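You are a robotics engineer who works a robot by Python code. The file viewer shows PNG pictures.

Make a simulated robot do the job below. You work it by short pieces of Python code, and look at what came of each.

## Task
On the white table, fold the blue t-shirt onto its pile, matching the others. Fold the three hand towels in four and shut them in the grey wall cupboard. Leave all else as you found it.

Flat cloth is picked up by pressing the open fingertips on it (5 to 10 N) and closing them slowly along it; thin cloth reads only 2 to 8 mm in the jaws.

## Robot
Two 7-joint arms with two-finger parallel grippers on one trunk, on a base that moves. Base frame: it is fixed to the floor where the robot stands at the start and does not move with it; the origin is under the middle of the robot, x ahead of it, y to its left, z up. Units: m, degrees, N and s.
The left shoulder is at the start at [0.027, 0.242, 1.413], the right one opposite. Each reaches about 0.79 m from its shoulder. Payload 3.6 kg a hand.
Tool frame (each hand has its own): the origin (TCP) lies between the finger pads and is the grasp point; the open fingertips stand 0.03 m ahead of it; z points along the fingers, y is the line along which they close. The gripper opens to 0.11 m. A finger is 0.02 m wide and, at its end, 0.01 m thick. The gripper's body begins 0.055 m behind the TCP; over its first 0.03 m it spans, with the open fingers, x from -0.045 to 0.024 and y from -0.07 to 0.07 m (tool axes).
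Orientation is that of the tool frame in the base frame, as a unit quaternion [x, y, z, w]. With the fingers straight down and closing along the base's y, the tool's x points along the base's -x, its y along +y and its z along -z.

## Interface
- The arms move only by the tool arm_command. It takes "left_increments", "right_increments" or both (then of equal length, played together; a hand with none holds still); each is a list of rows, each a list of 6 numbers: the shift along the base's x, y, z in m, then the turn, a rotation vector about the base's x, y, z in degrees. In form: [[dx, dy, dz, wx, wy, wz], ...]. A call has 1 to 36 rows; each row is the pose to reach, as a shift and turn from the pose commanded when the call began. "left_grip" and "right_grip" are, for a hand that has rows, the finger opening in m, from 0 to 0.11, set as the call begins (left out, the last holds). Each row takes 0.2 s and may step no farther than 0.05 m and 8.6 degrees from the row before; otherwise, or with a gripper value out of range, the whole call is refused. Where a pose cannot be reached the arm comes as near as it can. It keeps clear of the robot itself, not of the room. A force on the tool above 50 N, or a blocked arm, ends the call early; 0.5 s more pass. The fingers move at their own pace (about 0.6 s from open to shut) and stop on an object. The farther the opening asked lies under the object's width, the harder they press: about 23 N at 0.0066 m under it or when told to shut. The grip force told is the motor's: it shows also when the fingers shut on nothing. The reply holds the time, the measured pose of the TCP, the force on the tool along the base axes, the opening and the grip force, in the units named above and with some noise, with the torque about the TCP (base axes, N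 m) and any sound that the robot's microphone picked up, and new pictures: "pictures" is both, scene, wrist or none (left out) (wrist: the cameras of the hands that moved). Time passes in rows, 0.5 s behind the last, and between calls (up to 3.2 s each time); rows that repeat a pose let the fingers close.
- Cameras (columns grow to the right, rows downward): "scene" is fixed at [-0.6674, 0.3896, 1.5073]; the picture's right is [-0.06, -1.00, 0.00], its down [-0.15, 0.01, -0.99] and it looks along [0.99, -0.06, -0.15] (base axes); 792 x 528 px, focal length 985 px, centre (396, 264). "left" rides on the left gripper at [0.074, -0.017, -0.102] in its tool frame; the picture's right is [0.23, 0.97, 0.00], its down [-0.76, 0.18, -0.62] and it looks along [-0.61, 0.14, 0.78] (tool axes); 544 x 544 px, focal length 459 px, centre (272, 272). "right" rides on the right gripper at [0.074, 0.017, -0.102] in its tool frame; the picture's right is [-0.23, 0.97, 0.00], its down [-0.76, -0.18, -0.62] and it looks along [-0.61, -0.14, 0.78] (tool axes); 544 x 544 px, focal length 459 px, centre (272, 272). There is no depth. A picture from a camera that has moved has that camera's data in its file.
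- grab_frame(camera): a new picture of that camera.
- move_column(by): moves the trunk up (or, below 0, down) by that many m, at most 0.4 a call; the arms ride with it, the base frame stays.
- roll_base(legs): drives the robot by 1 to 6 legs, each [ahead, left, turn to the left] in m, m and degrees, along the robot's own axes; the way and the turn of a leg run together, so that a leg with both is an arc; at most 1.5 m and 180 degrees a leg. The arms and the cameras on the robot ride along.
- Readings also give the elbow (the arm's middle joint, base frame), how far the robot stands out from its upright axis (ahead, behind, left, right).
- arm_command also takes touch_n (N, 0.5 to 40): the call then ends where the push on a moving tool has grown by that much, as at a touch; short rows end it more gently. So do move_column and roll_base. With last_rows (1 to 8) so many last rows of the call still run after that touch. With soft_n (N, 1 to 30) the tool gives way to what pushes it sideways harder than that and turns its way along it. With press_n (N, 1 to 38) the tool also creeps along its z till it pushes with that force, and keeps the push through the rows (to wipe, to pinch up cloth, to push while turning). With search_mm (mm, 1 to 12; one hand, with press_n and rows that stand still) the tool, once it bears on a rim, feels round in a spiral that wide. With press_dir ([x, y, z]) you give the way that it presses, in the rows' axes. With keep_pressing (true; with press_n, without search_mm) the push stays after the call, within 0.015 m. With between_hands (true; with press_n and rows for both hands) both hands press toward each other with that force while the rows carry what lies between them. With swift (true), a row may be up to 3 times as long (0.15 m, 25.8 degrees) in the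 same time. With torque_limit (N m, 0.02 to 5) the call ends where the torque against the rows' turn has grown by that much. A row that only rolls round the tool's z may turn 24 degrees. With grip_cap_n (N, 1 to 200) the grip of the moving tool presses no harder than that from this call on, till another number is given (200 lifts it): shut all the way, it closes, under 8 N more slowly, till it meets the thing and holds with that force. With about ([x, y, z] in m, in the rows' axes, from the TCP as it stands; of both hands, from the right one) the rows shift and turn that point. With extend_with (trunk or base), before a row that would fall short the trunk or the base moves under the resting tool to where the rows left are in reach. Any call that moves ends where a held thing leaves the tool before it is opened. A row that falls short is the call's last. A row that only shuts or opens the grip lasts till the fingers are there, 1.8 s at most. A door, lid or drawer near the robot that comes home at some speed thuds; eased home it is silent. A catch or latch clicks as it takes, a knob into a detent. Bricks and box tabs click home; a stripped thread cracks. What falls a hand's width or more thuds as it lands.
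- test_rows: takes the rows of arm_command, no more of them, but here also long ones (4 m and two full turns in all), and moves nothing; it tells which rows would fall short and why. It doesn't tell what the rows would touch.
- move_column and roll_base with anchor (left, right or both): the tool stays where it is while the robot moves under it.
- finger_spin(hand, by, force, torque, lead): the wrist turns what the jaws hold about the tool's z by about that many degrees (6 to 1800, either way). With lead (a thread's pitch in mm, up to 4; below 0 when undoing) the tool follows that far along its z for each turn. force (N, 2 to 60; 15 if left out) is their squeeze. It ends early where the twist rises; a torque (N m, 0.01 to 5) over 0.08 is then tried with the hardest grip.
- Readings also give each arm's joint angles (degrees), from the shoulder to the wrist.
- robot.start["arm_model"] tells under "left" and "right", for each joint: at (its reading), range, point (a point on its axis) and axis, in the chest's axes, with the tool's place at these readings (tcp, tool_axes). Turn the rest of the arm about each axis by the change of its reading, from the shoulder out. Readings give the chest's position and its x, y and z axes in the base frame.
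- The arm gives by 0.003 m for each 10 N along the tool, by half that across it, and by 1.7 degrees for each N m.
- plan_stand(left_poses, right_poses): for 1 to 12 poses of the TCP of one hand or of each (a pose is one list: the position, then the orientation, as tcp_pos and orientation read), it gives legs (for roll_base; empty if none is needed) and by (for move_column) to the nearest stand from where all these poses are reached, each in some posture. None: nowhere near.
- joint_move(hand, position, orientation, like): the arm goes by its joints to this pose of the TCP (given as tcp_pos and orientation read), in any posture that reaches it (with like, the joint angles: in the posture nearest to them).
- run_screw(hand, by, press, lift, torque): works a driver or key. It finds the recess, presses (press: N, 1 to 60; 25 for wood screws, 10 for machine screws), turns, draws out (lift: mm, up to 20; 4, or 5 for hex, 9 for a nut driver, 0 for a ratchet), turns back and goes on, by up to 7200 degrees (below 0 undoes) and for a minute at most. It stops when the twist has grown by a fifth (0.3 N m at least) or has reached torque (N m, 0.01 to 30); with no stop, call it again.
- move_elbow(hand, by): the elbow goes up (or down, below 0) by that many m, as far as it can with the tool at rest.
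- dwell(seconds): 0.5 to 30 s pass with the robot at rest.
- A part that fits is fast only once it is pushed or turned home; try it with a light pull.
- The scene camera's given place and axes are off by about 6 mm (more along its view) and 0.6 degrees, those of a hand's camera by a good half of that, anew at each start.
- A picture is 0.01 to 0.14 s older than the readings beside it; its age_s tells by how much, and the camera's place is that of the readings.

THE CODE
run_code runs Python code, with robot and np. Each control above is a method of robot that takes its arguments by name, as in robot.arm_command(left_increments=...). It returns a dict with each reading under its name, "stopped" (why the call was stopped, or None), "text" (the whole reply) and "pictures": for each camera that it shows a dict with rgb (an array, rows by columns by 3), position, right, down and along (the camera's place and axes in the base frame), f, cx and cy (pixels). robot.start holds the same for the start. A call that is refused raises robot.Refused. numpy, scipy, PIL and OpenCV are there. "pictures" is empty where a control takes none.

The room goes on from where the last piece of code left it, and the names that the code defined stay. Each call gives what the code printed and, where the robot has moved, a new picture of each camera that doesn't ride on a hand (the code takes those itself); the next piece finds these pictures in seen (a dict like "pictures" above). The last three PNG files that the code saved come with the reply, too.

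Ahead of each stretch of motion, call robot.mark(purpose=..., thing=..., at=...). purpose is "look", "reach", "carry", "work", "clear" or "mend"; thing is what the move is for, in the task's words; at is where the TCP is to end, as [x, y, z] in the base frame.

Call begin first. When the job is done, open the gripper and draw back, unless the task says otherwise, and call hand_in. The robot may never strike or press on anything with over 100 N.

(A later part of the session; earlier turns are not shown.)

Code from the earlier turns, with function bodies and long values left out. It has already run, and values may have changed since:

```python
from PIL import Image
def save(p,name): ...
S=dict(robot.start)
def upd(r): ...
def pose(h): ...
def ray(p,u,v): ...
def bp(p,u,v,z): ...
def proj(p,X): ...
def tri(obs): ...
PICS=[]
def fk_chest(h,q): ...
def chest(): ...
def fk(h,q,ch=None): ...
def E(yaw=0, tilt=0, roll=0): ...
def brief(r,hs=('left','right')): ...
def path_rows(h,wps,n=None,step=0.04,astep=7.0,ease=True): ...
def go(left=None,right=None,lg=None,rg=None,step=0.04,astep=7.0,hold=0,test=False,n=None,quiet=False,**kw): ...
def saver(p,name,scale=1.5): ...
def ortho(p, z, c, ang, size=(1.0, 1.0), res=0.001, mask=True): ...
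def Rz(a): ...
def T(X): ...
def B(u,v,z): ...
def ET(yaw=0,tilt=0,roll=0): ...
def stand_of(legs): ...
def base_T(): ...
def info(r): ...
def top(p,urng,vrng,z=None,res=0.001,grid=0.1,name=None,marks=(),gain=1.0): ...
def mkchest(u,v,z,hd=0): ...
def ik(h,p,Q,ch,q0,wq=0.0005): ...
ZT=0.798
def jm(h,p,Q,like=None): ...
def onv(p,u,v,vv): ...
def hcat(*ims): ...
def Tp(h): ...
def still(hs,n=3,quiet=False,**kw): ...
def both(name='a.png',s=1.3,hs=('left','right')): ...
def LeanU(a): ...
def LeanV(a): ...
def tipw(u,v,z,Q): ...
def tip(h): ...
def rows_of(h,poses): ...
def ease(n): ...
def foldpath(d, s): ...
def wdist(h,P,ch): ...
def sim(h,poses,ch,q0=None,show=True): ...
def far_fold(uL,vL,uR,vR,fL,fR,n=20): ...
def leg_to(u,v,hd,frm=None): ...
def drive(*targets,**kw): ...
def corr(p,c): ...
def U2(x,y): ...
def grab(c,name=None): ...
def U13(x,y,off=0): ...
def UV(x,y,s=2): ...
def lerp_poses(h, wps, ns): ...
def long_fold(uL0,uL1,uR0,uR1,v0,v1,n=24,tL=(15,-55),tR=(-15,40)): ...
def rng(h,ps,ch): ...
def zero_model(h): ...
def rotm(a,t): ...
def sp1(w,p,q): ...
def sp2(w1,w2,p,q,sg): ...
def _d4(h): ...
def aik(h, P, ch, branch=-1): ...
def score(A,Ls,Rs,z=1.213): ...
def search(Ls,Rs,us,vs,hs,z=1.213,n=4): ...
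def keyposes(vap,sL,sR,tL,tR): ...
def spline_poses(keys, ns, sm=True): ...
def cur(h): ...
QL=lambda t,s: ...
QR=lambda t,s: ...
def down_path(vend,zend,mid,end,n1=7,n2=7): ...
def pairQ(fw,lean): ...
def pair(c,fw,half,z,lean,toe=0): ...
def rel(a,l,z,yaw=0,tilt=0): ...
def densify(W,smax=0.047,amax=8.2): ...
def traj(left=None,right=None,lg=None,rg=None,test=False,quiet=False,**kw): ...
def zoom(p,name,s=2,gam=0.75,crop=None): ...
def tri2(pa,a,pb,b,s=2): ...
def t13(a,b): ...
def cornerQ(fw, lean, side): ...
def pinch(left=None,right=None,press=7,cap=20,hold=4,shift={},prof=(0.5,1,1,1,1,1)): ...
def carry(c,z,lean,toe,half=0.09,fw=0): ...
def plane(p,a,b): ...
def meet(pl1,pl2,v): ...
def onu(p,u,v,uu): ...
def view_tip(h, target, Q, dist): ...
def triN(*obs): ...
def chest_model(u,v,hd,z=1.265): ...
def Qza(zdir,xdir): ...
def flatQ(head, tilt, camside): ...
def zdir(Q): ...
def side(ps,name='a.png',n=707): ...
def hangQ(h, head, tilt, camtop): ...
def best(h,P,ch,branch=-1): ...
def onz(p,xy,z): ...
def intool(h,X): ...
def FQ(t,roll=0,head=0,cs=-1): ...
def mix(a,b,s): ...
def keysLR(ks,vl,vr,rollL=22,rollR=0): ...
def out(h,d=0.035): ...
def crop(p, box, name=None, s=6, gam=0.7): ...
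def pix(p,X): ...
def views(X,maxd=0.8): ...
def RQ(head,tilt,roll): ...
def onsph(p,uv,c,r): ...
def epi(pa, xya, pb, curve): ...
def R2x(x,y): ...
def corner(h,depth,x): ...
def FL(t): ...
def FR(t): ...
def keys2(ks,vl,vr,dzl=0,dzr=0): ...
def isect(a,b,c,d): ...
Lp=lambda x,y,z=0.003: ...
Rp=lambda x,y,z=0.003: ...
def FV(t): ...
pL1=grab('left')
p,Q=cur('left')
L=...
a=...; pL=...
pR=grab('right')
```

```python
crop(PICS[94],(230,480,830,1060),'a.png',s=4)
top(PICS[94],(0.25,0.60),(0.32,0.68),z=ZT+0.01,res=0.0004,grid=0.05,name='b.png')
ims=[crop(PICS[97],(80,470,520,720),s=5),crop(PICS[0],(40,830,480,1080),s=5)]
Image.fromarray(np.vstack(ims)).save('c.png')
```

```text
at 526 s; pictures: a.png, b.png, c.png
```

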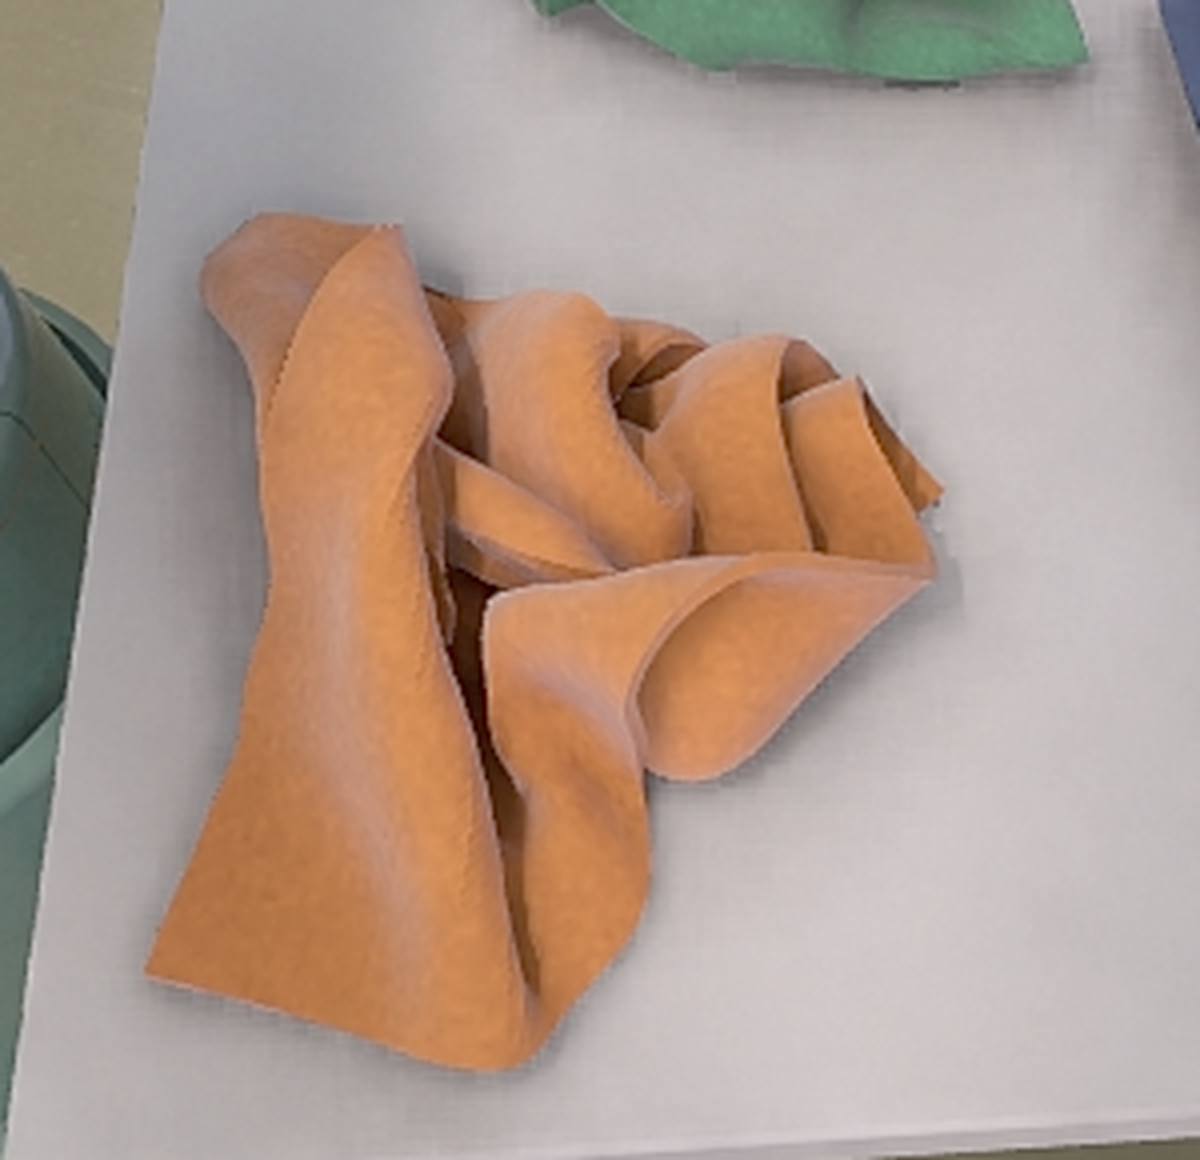

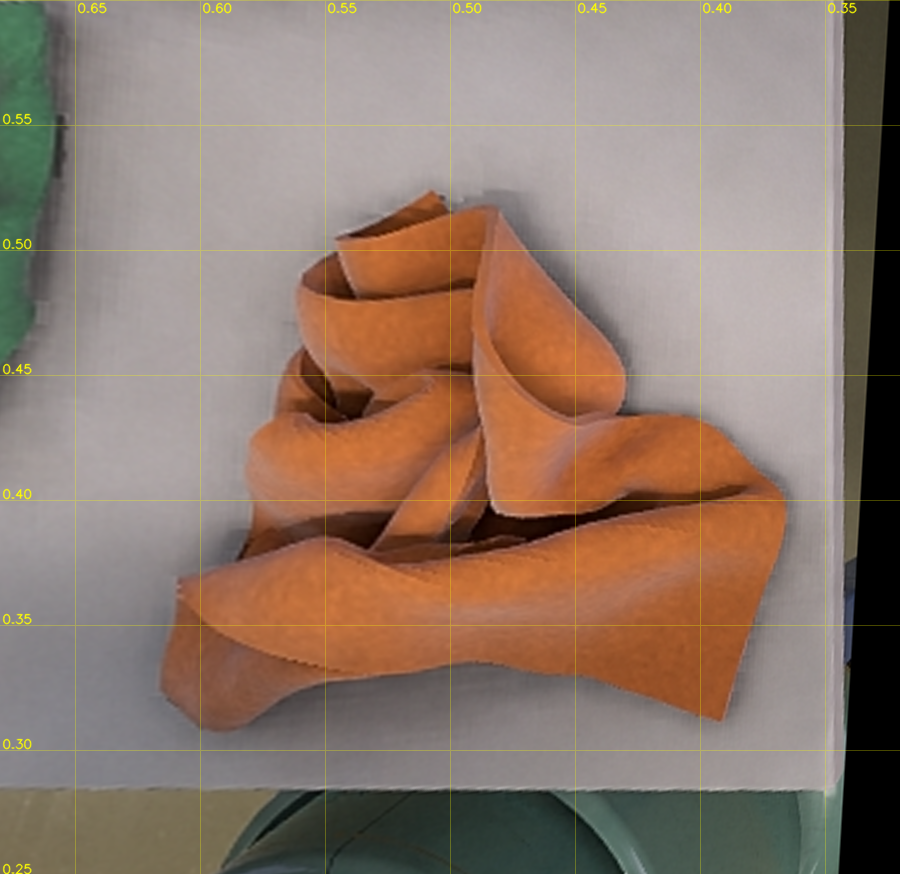

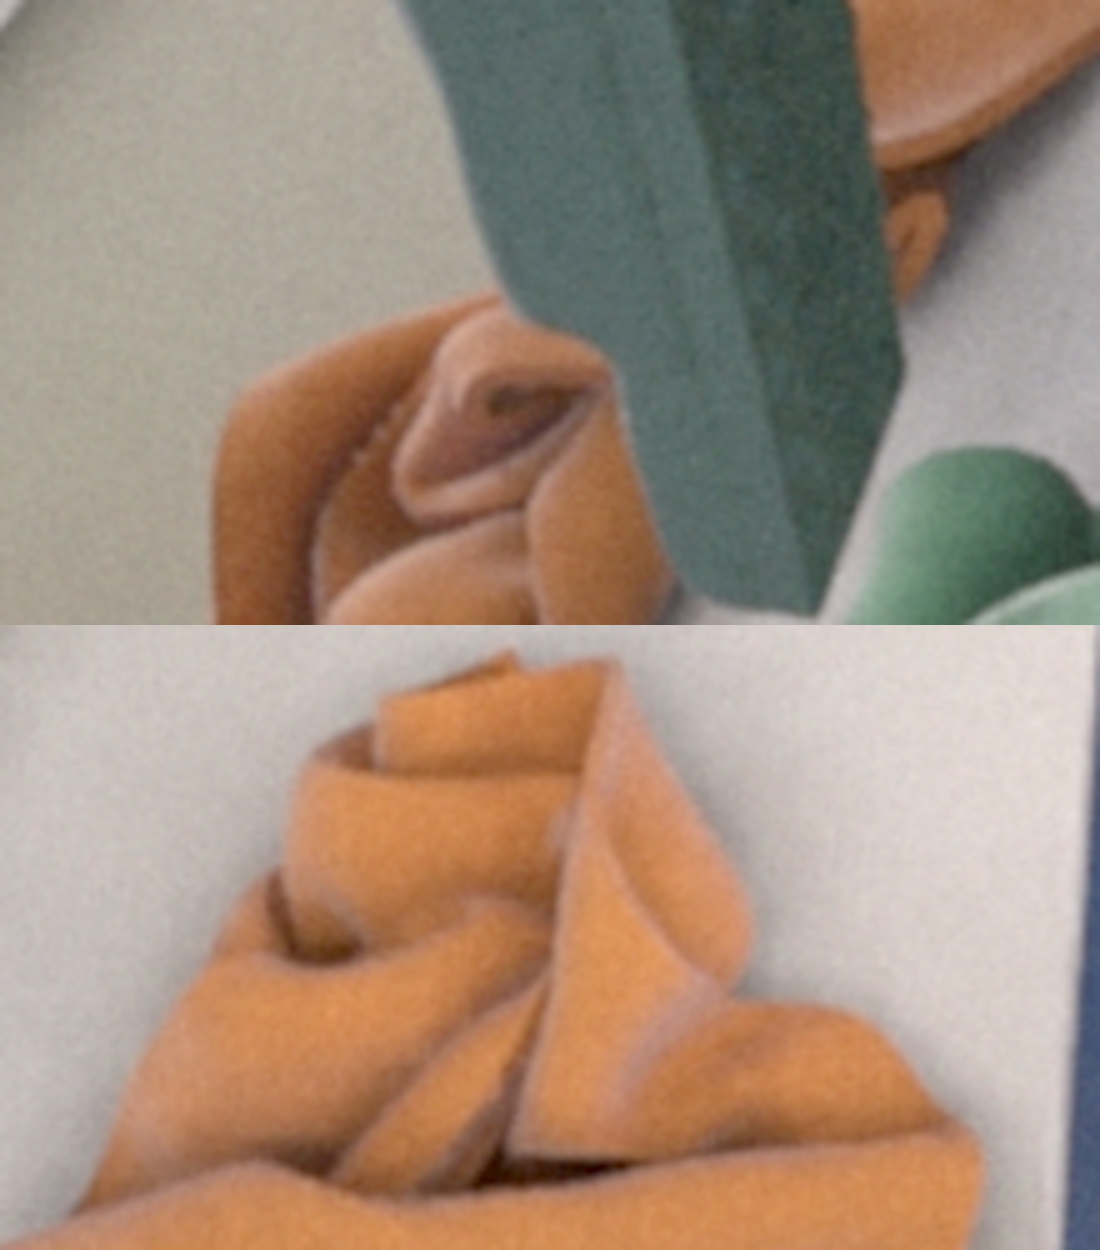

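```python
Qp=flatQ(-16,5,-1)
R=spline_poses([cur('right'),((0.328,0.40,0.865),Qp)],[7])
if traj(right=R,test=True):
    traj(right=R,rg=0.05); pR=grab('right'); zoom(pR,'a.png'); pO2=pR
    top(pR,(0.25,0.45),(0.33,0.55),z=ZT+0.003,res=0.0003,grid=0.02,name='b.png')
```

```text
8 every row is in reach
t 527.8 stopped: None
  right [0.2402, 0.4575, 0.8953] [-0.678, 0.734, -0.031, 0.028] F [-0.1, 0.3, -0.2] w 0.0496 0.0 q [54.0, 61.3, -72.9, 110.1, 88.0, -91.2, 2.1] el [0.059, 0.2309, 1.1539]
  ! right joints allow a turn about the tool's z of: [170.0, -170.0]
at 528 s; pictures: scene, a.png, b.png
```

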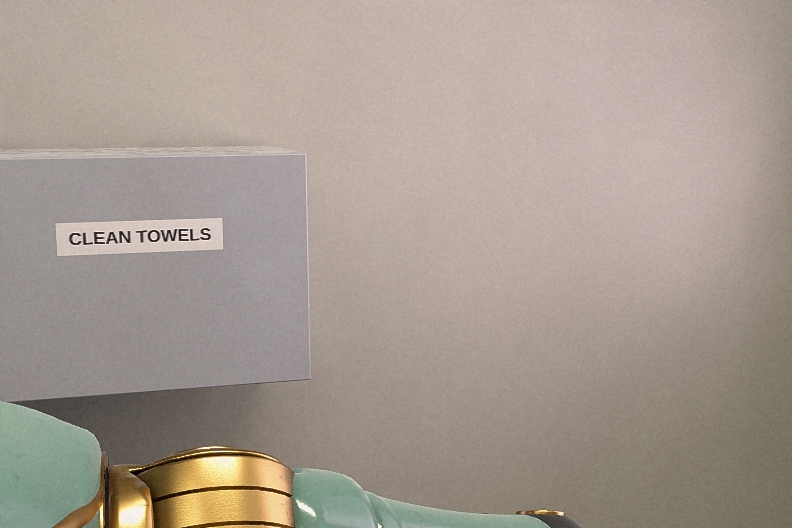

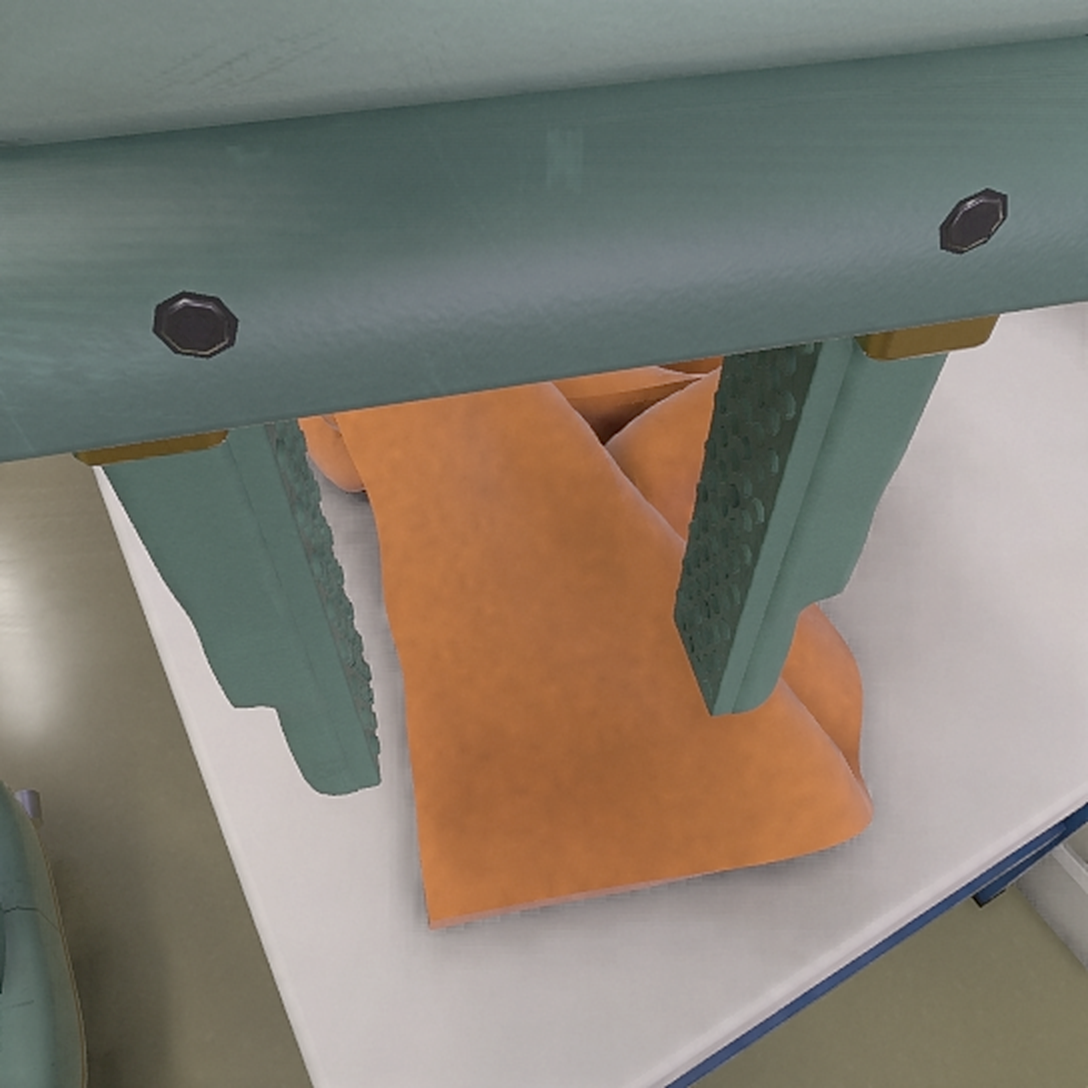

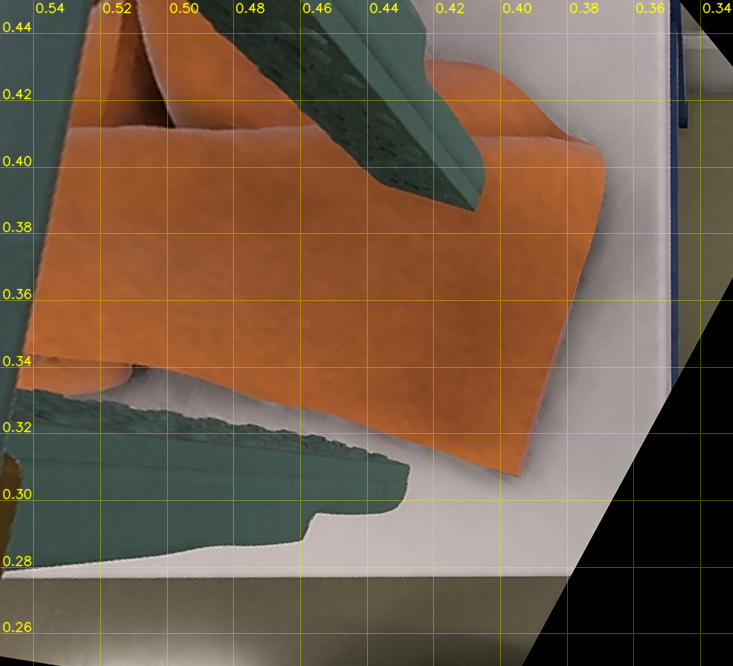

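```python
Qp=flatQ(-17,4,-1)
robot.mark(purpose='reach',thing='orange hand towel, near corner',at=tipw(0.332,0.401,0.803,Qp)[0].tolist())
traj(right=lerp_poses('right',[tipw(0.331,0.401,0.812,Qp)],[3]),quiet=True)
pinch(right=tipw(0.3315,0.401,0.803,Qp),press=6,cap=200,hold=3,prof=(1,1,1))
pR=grab('right'); zoom(pR,'a.png'); print(S['right_finger_force'])
```

```text
pressed [('right', array([0.331, 0.4  , 0.8  ]), [-1.4, 0.0, 4.0])]
closed [('right', array([0.333, 0.401, 0.801]), 0.0072, [0.5, -0.2, 5.9])] None
9.0
at 536 s; pictures: scene, a.png
```

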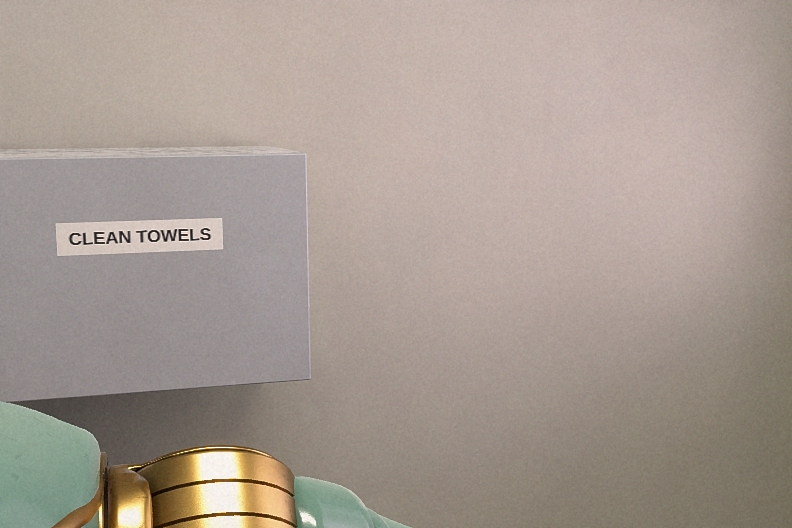

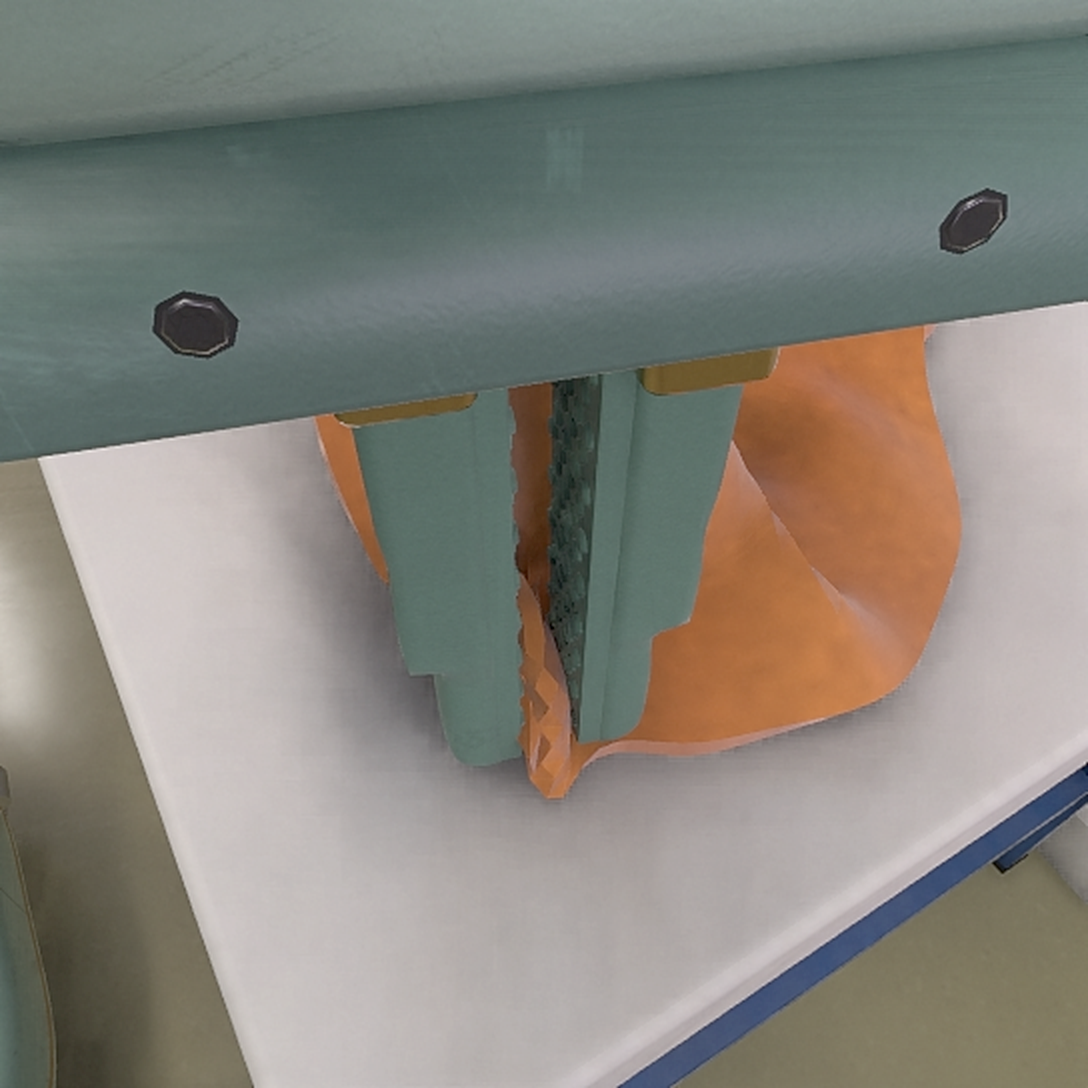

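```python
QH=RQ(-15,57,-105); QR0=pose('right')[1]; QLw=ET(-62,52)
R=spline_poses([cur('right'),((0.342,0.412,0.86),QR0),((0.40,0.48,1.05),mix(QR0,QH,0.35)),((0.45,0.55,1.30),mix(QR0,QH,0.8)),((0.50,0.64,1.44),QH)],[4,7,8,6])
L=spline_poses([cur('left'),((0.39,0.97,1.03),QLw)],[25])
if traj(L,R,test=True):
    robot.mark(purpose='work',thing='orange hand towel: lift it by a corner',at=R[-1][0].tolist())
    traj(L,R,lg=0.10,grip_cap_n=200); pL,pR=both('a.png'); zoom(pL,'b.png')
```

```text
26 every row is in reach
t 541.2 stopped: None
  left [0.1762, 1.0459, 1.0484] [0.383, 0.814, -0.186, 0.395] F [0.8, 0.6, -1.3] w 0.0998 0.1 q [20.8, 60.1, -14.7, 111.3, 115.0, -71.5, -20.3] el [-0.2, 1.21, 1.1151]
  right [0.3379, 0.7268, 1.4533] [0.682, -0.558, 0.384, -0.275] F [-0.7, 0.5, -1.4] w 0.0067 7.3 q [121.4, 9.3, -69.0, 76.6, 103.8, -137.3, 13.7] el [0.1489, 0.4902, 1.4109]
  ! left joints allow a turn about the tool's z of: [170.0, -200.0]
  ! right joints allow a turn about the tool's z of: [170.0, -190.0]
at 542 s; pictures: scene, a.png, b.png
```

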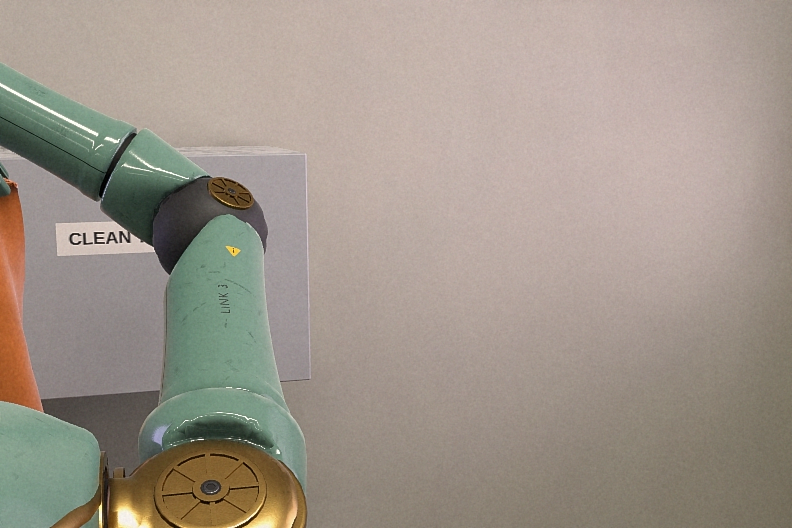

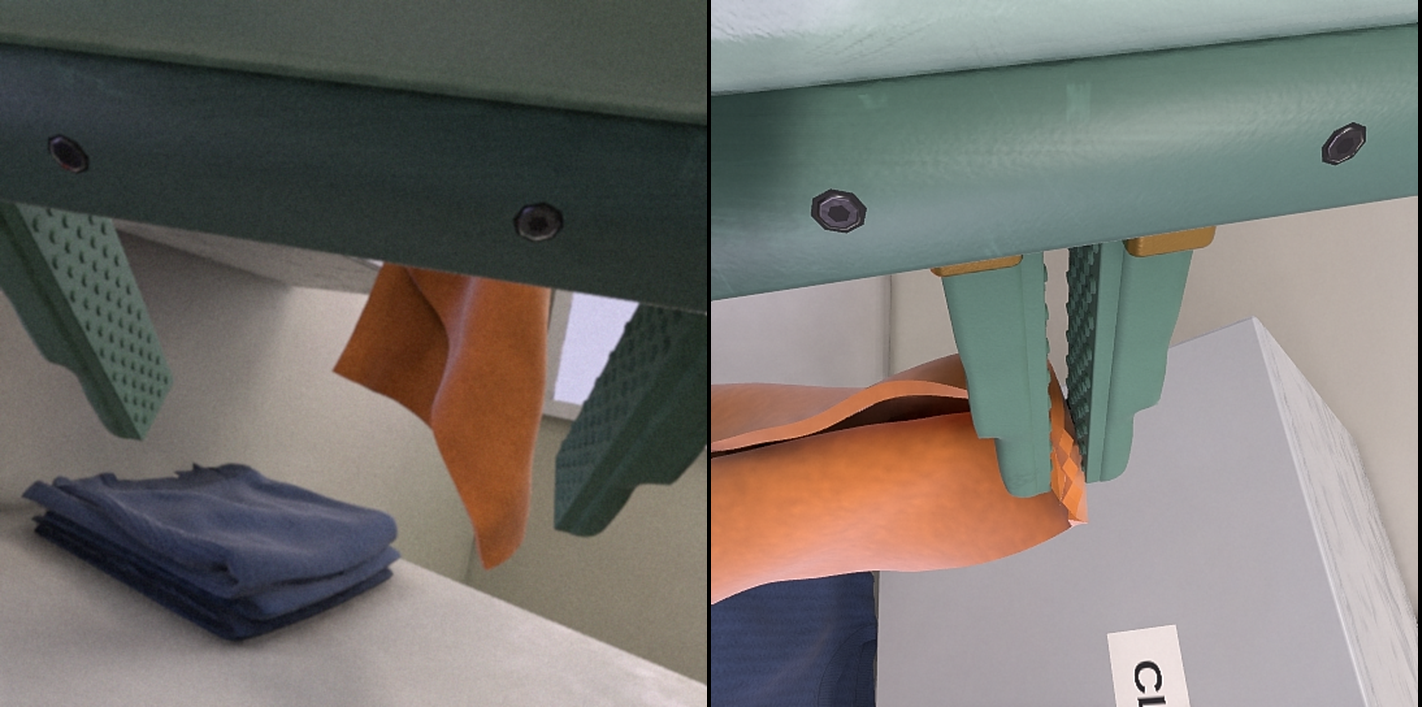

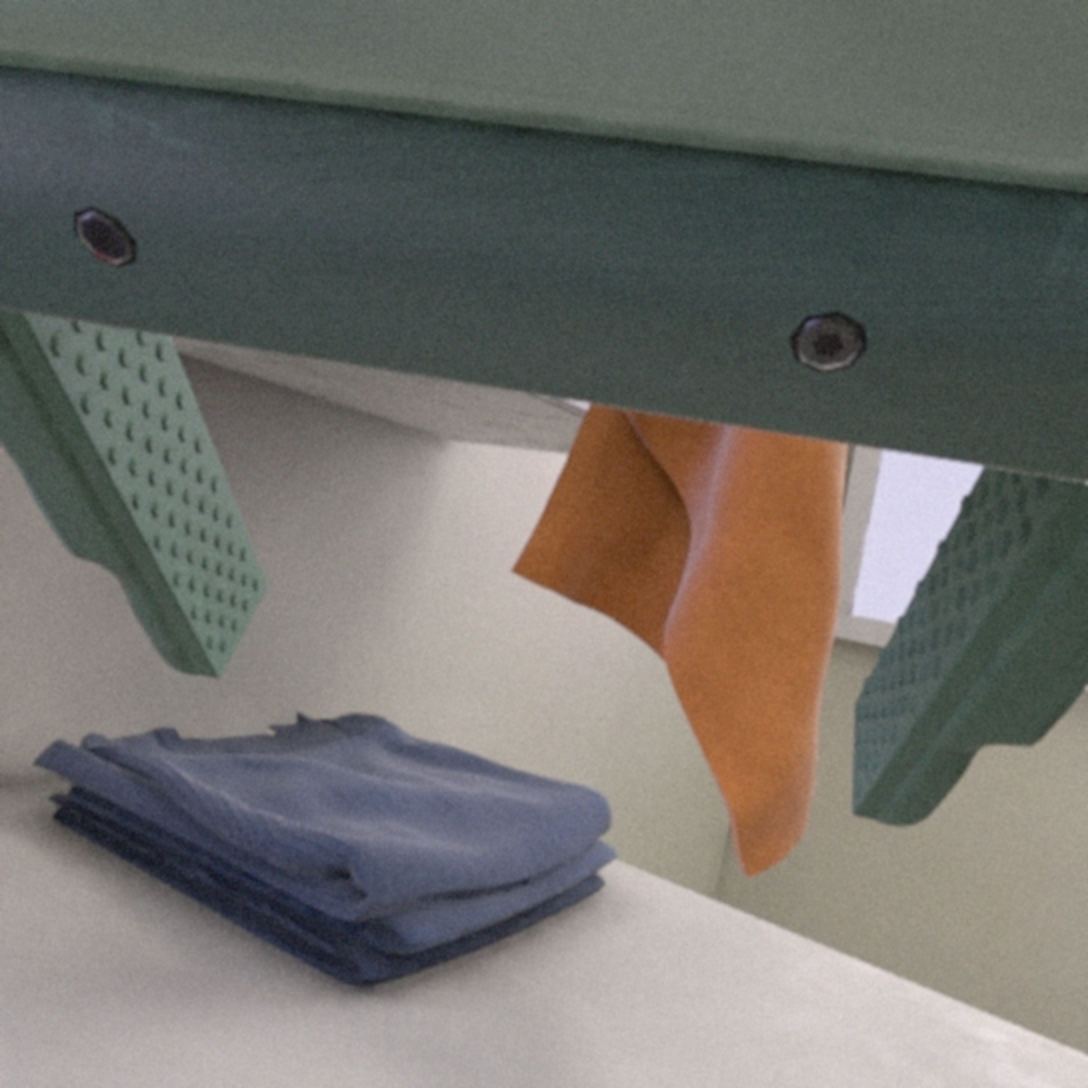

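```python
print([onsph(pL,UV(514,571),tip('right'),r) for r in (0.42,0.44)])
R=spline_poses([cur('right'),((0.49,0.66,1.44),RQ(48,55,-175))],[12])
if traj(right=R,test=True):
    robot.mark(purpose='work',thing='orange hand towel: turn its free corner to the left hand',at=R[-1][0].tolist())
    traj(right=R); pL,pR=both('a.png'); zoom(pL,'b.png')
```

```text
[None, [array([0.51 , 0.827, 1.039]), array([0.66 , 0.636, 1.027])]]
24 every row is in reach
t 550.3 stopped: None
  right [0.337, 0.7233, 1.4574] [0.789, 0.404, 0.389, -0.25] F [-1.2, 0.5, -0.3] w 0.0067 7.6 q [103.9, 18.5, -38.7, 77.3, 111.8, -109.5, -131.9] el [0.1791, 0.4368, 1.333]
  ! right joints allow a turn about the tool's z of: [340.0, -40.0]
at 551 s; pictures: scene, a.png, b.png
```

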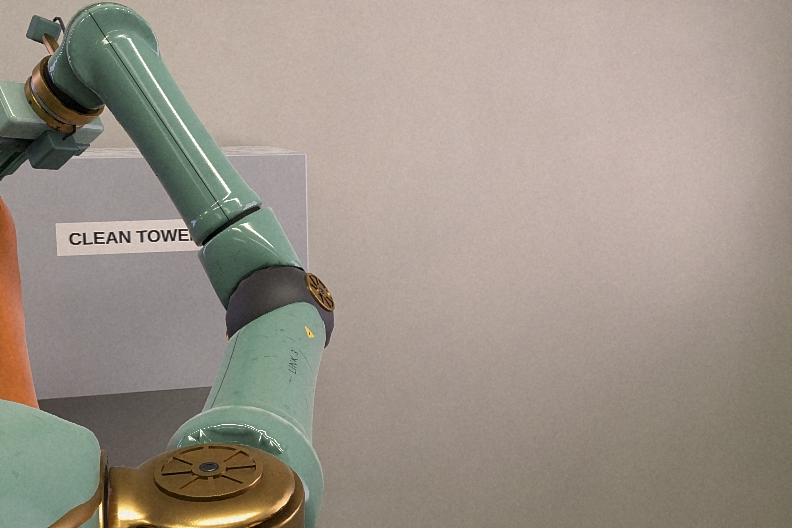

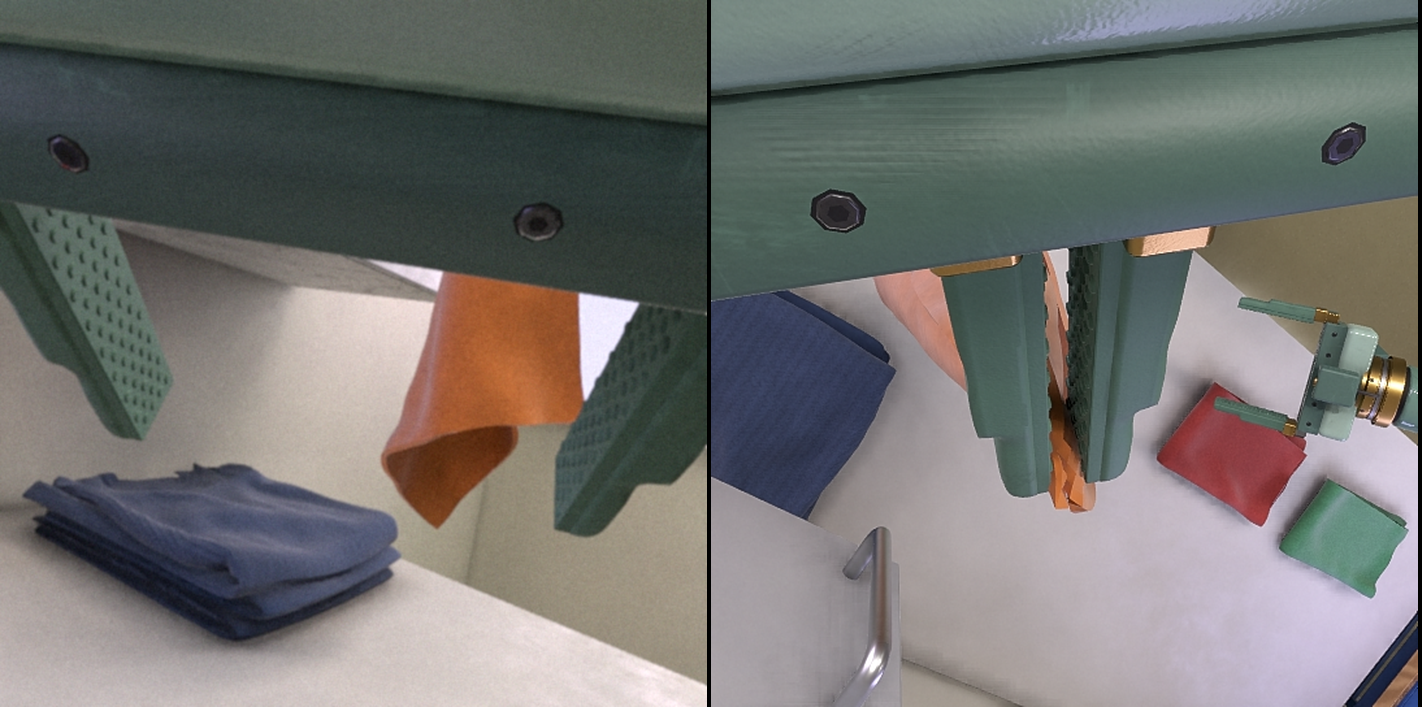

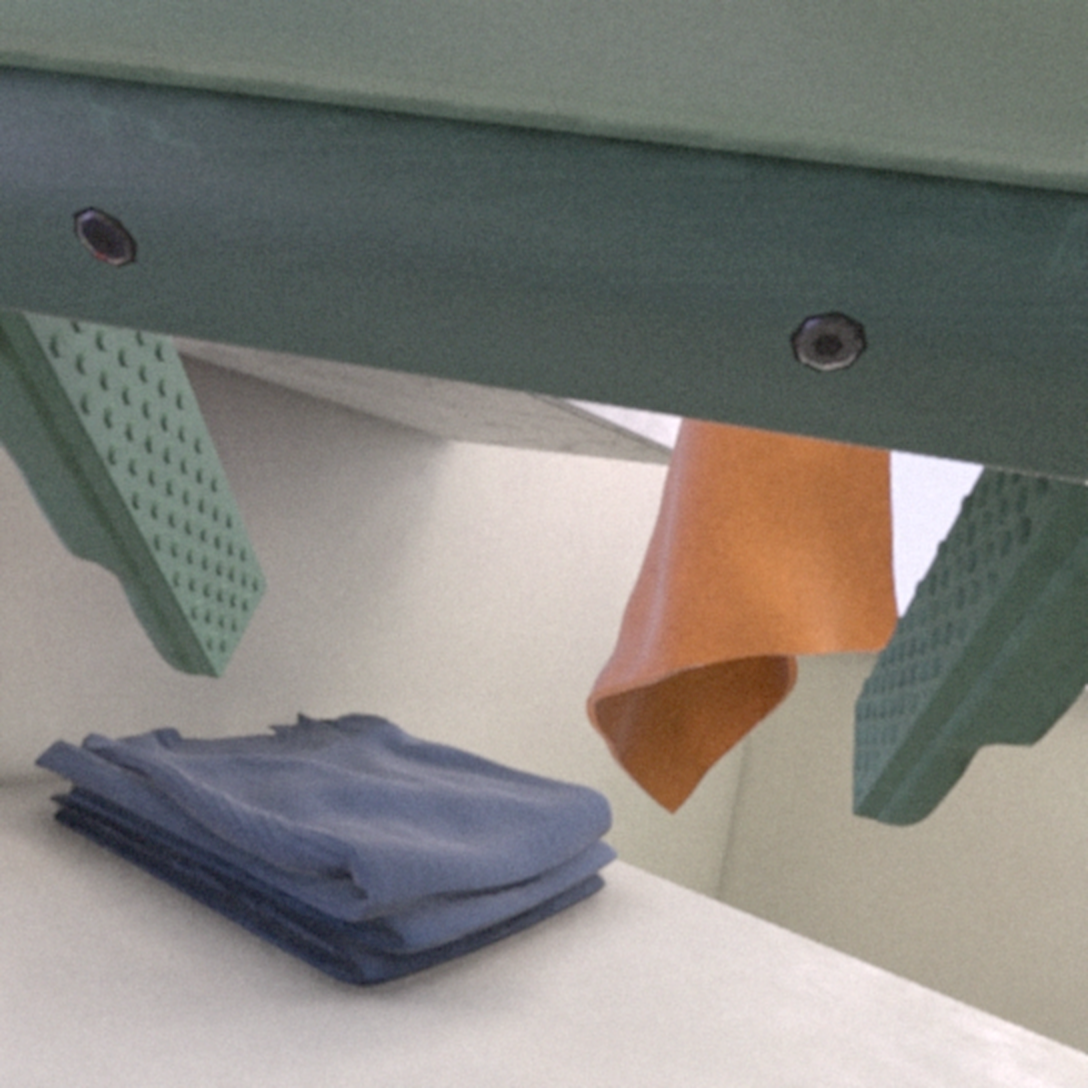

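```python
R=spline_poses([cur('right'),((0.50,0.655,1.44),RQ(25,56,-150))],[7])
L=spline_poses([cur('left'),((0.40,0.91,1.03),ET(-62,55))],[7])
if traj(L,R,test=True):
    traj(L,R,quiet=True); pL,pR=both('a.png'); zoom(pL,'b.png')
```

```text
8 every row is in reach
at 556 s; pictures: scene, a.png, b.png
```

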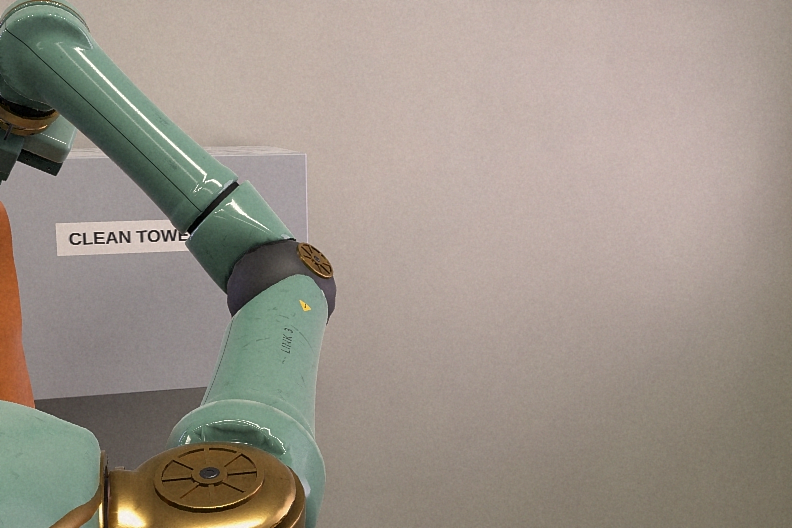

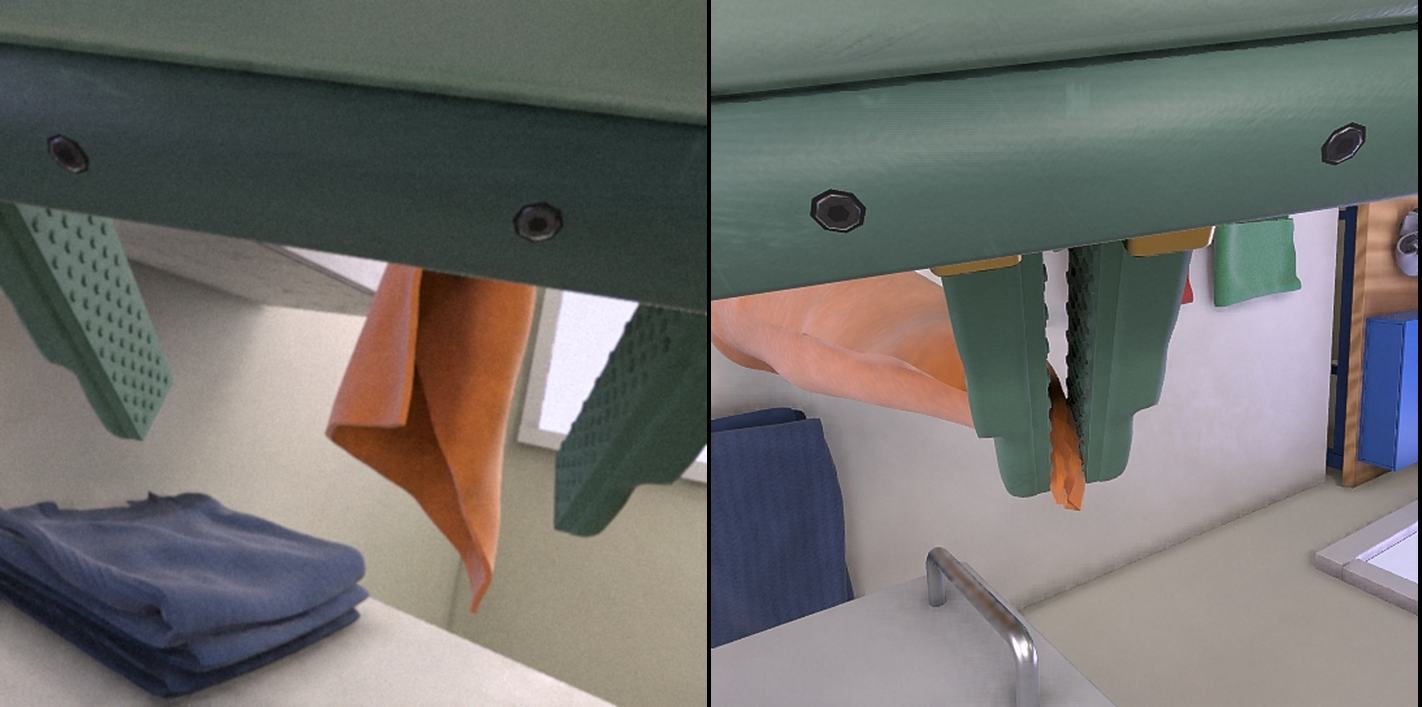

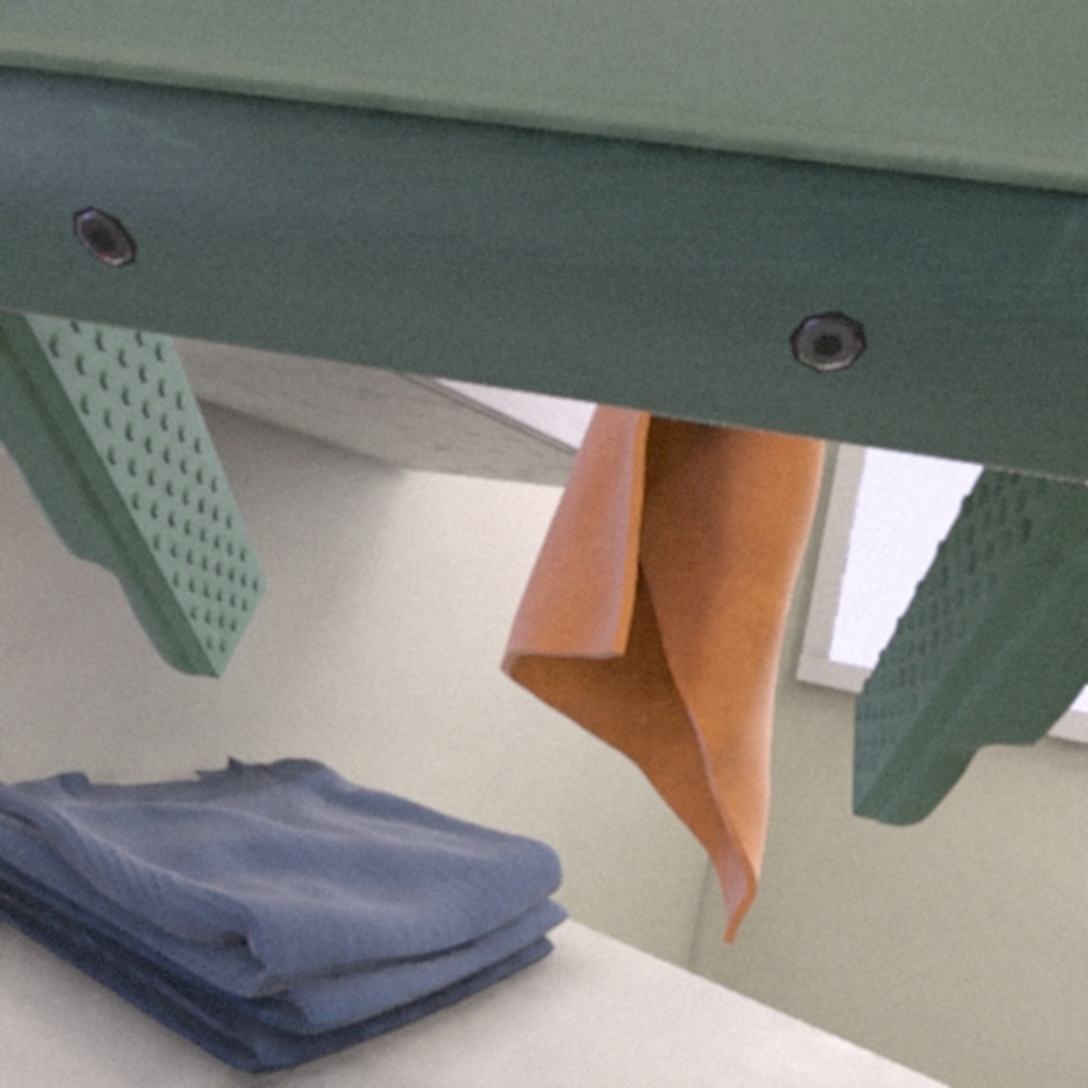

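```python
pLa=grab('left'); zoom(pLa,'a.png')
print([onsph(pL,UV(620,656),tip('right'),r) for r in (0.42,0.43,0.44)])
L=spline_poses([cur('left'),((0.405,0.835,1.035),ET(-48,66))],[5])
if traj(left=L,test=True):
    robot.mark(purpose='reach',thing='orange hand towel, second corner',at=B(0.47,0.76,1.03).tolist())
    traj(left=L,lg=0.085,quiet=True); pL=grab('left'); zoom(pL,'b.png')
```

```text
[[array([0.501, 0.712, 1.023]), array([0.522, 0.675, 1.02 ])], [array([0.464, 0.775, 1.028]), array([0.559, 0.612, 1.016])], [array([0.445, 0.808, 1.031]), array([0.578, 0.579, 1.013])]]
6 every row is in reach
at 560 s; pictures: scene, a.png, b.png
```

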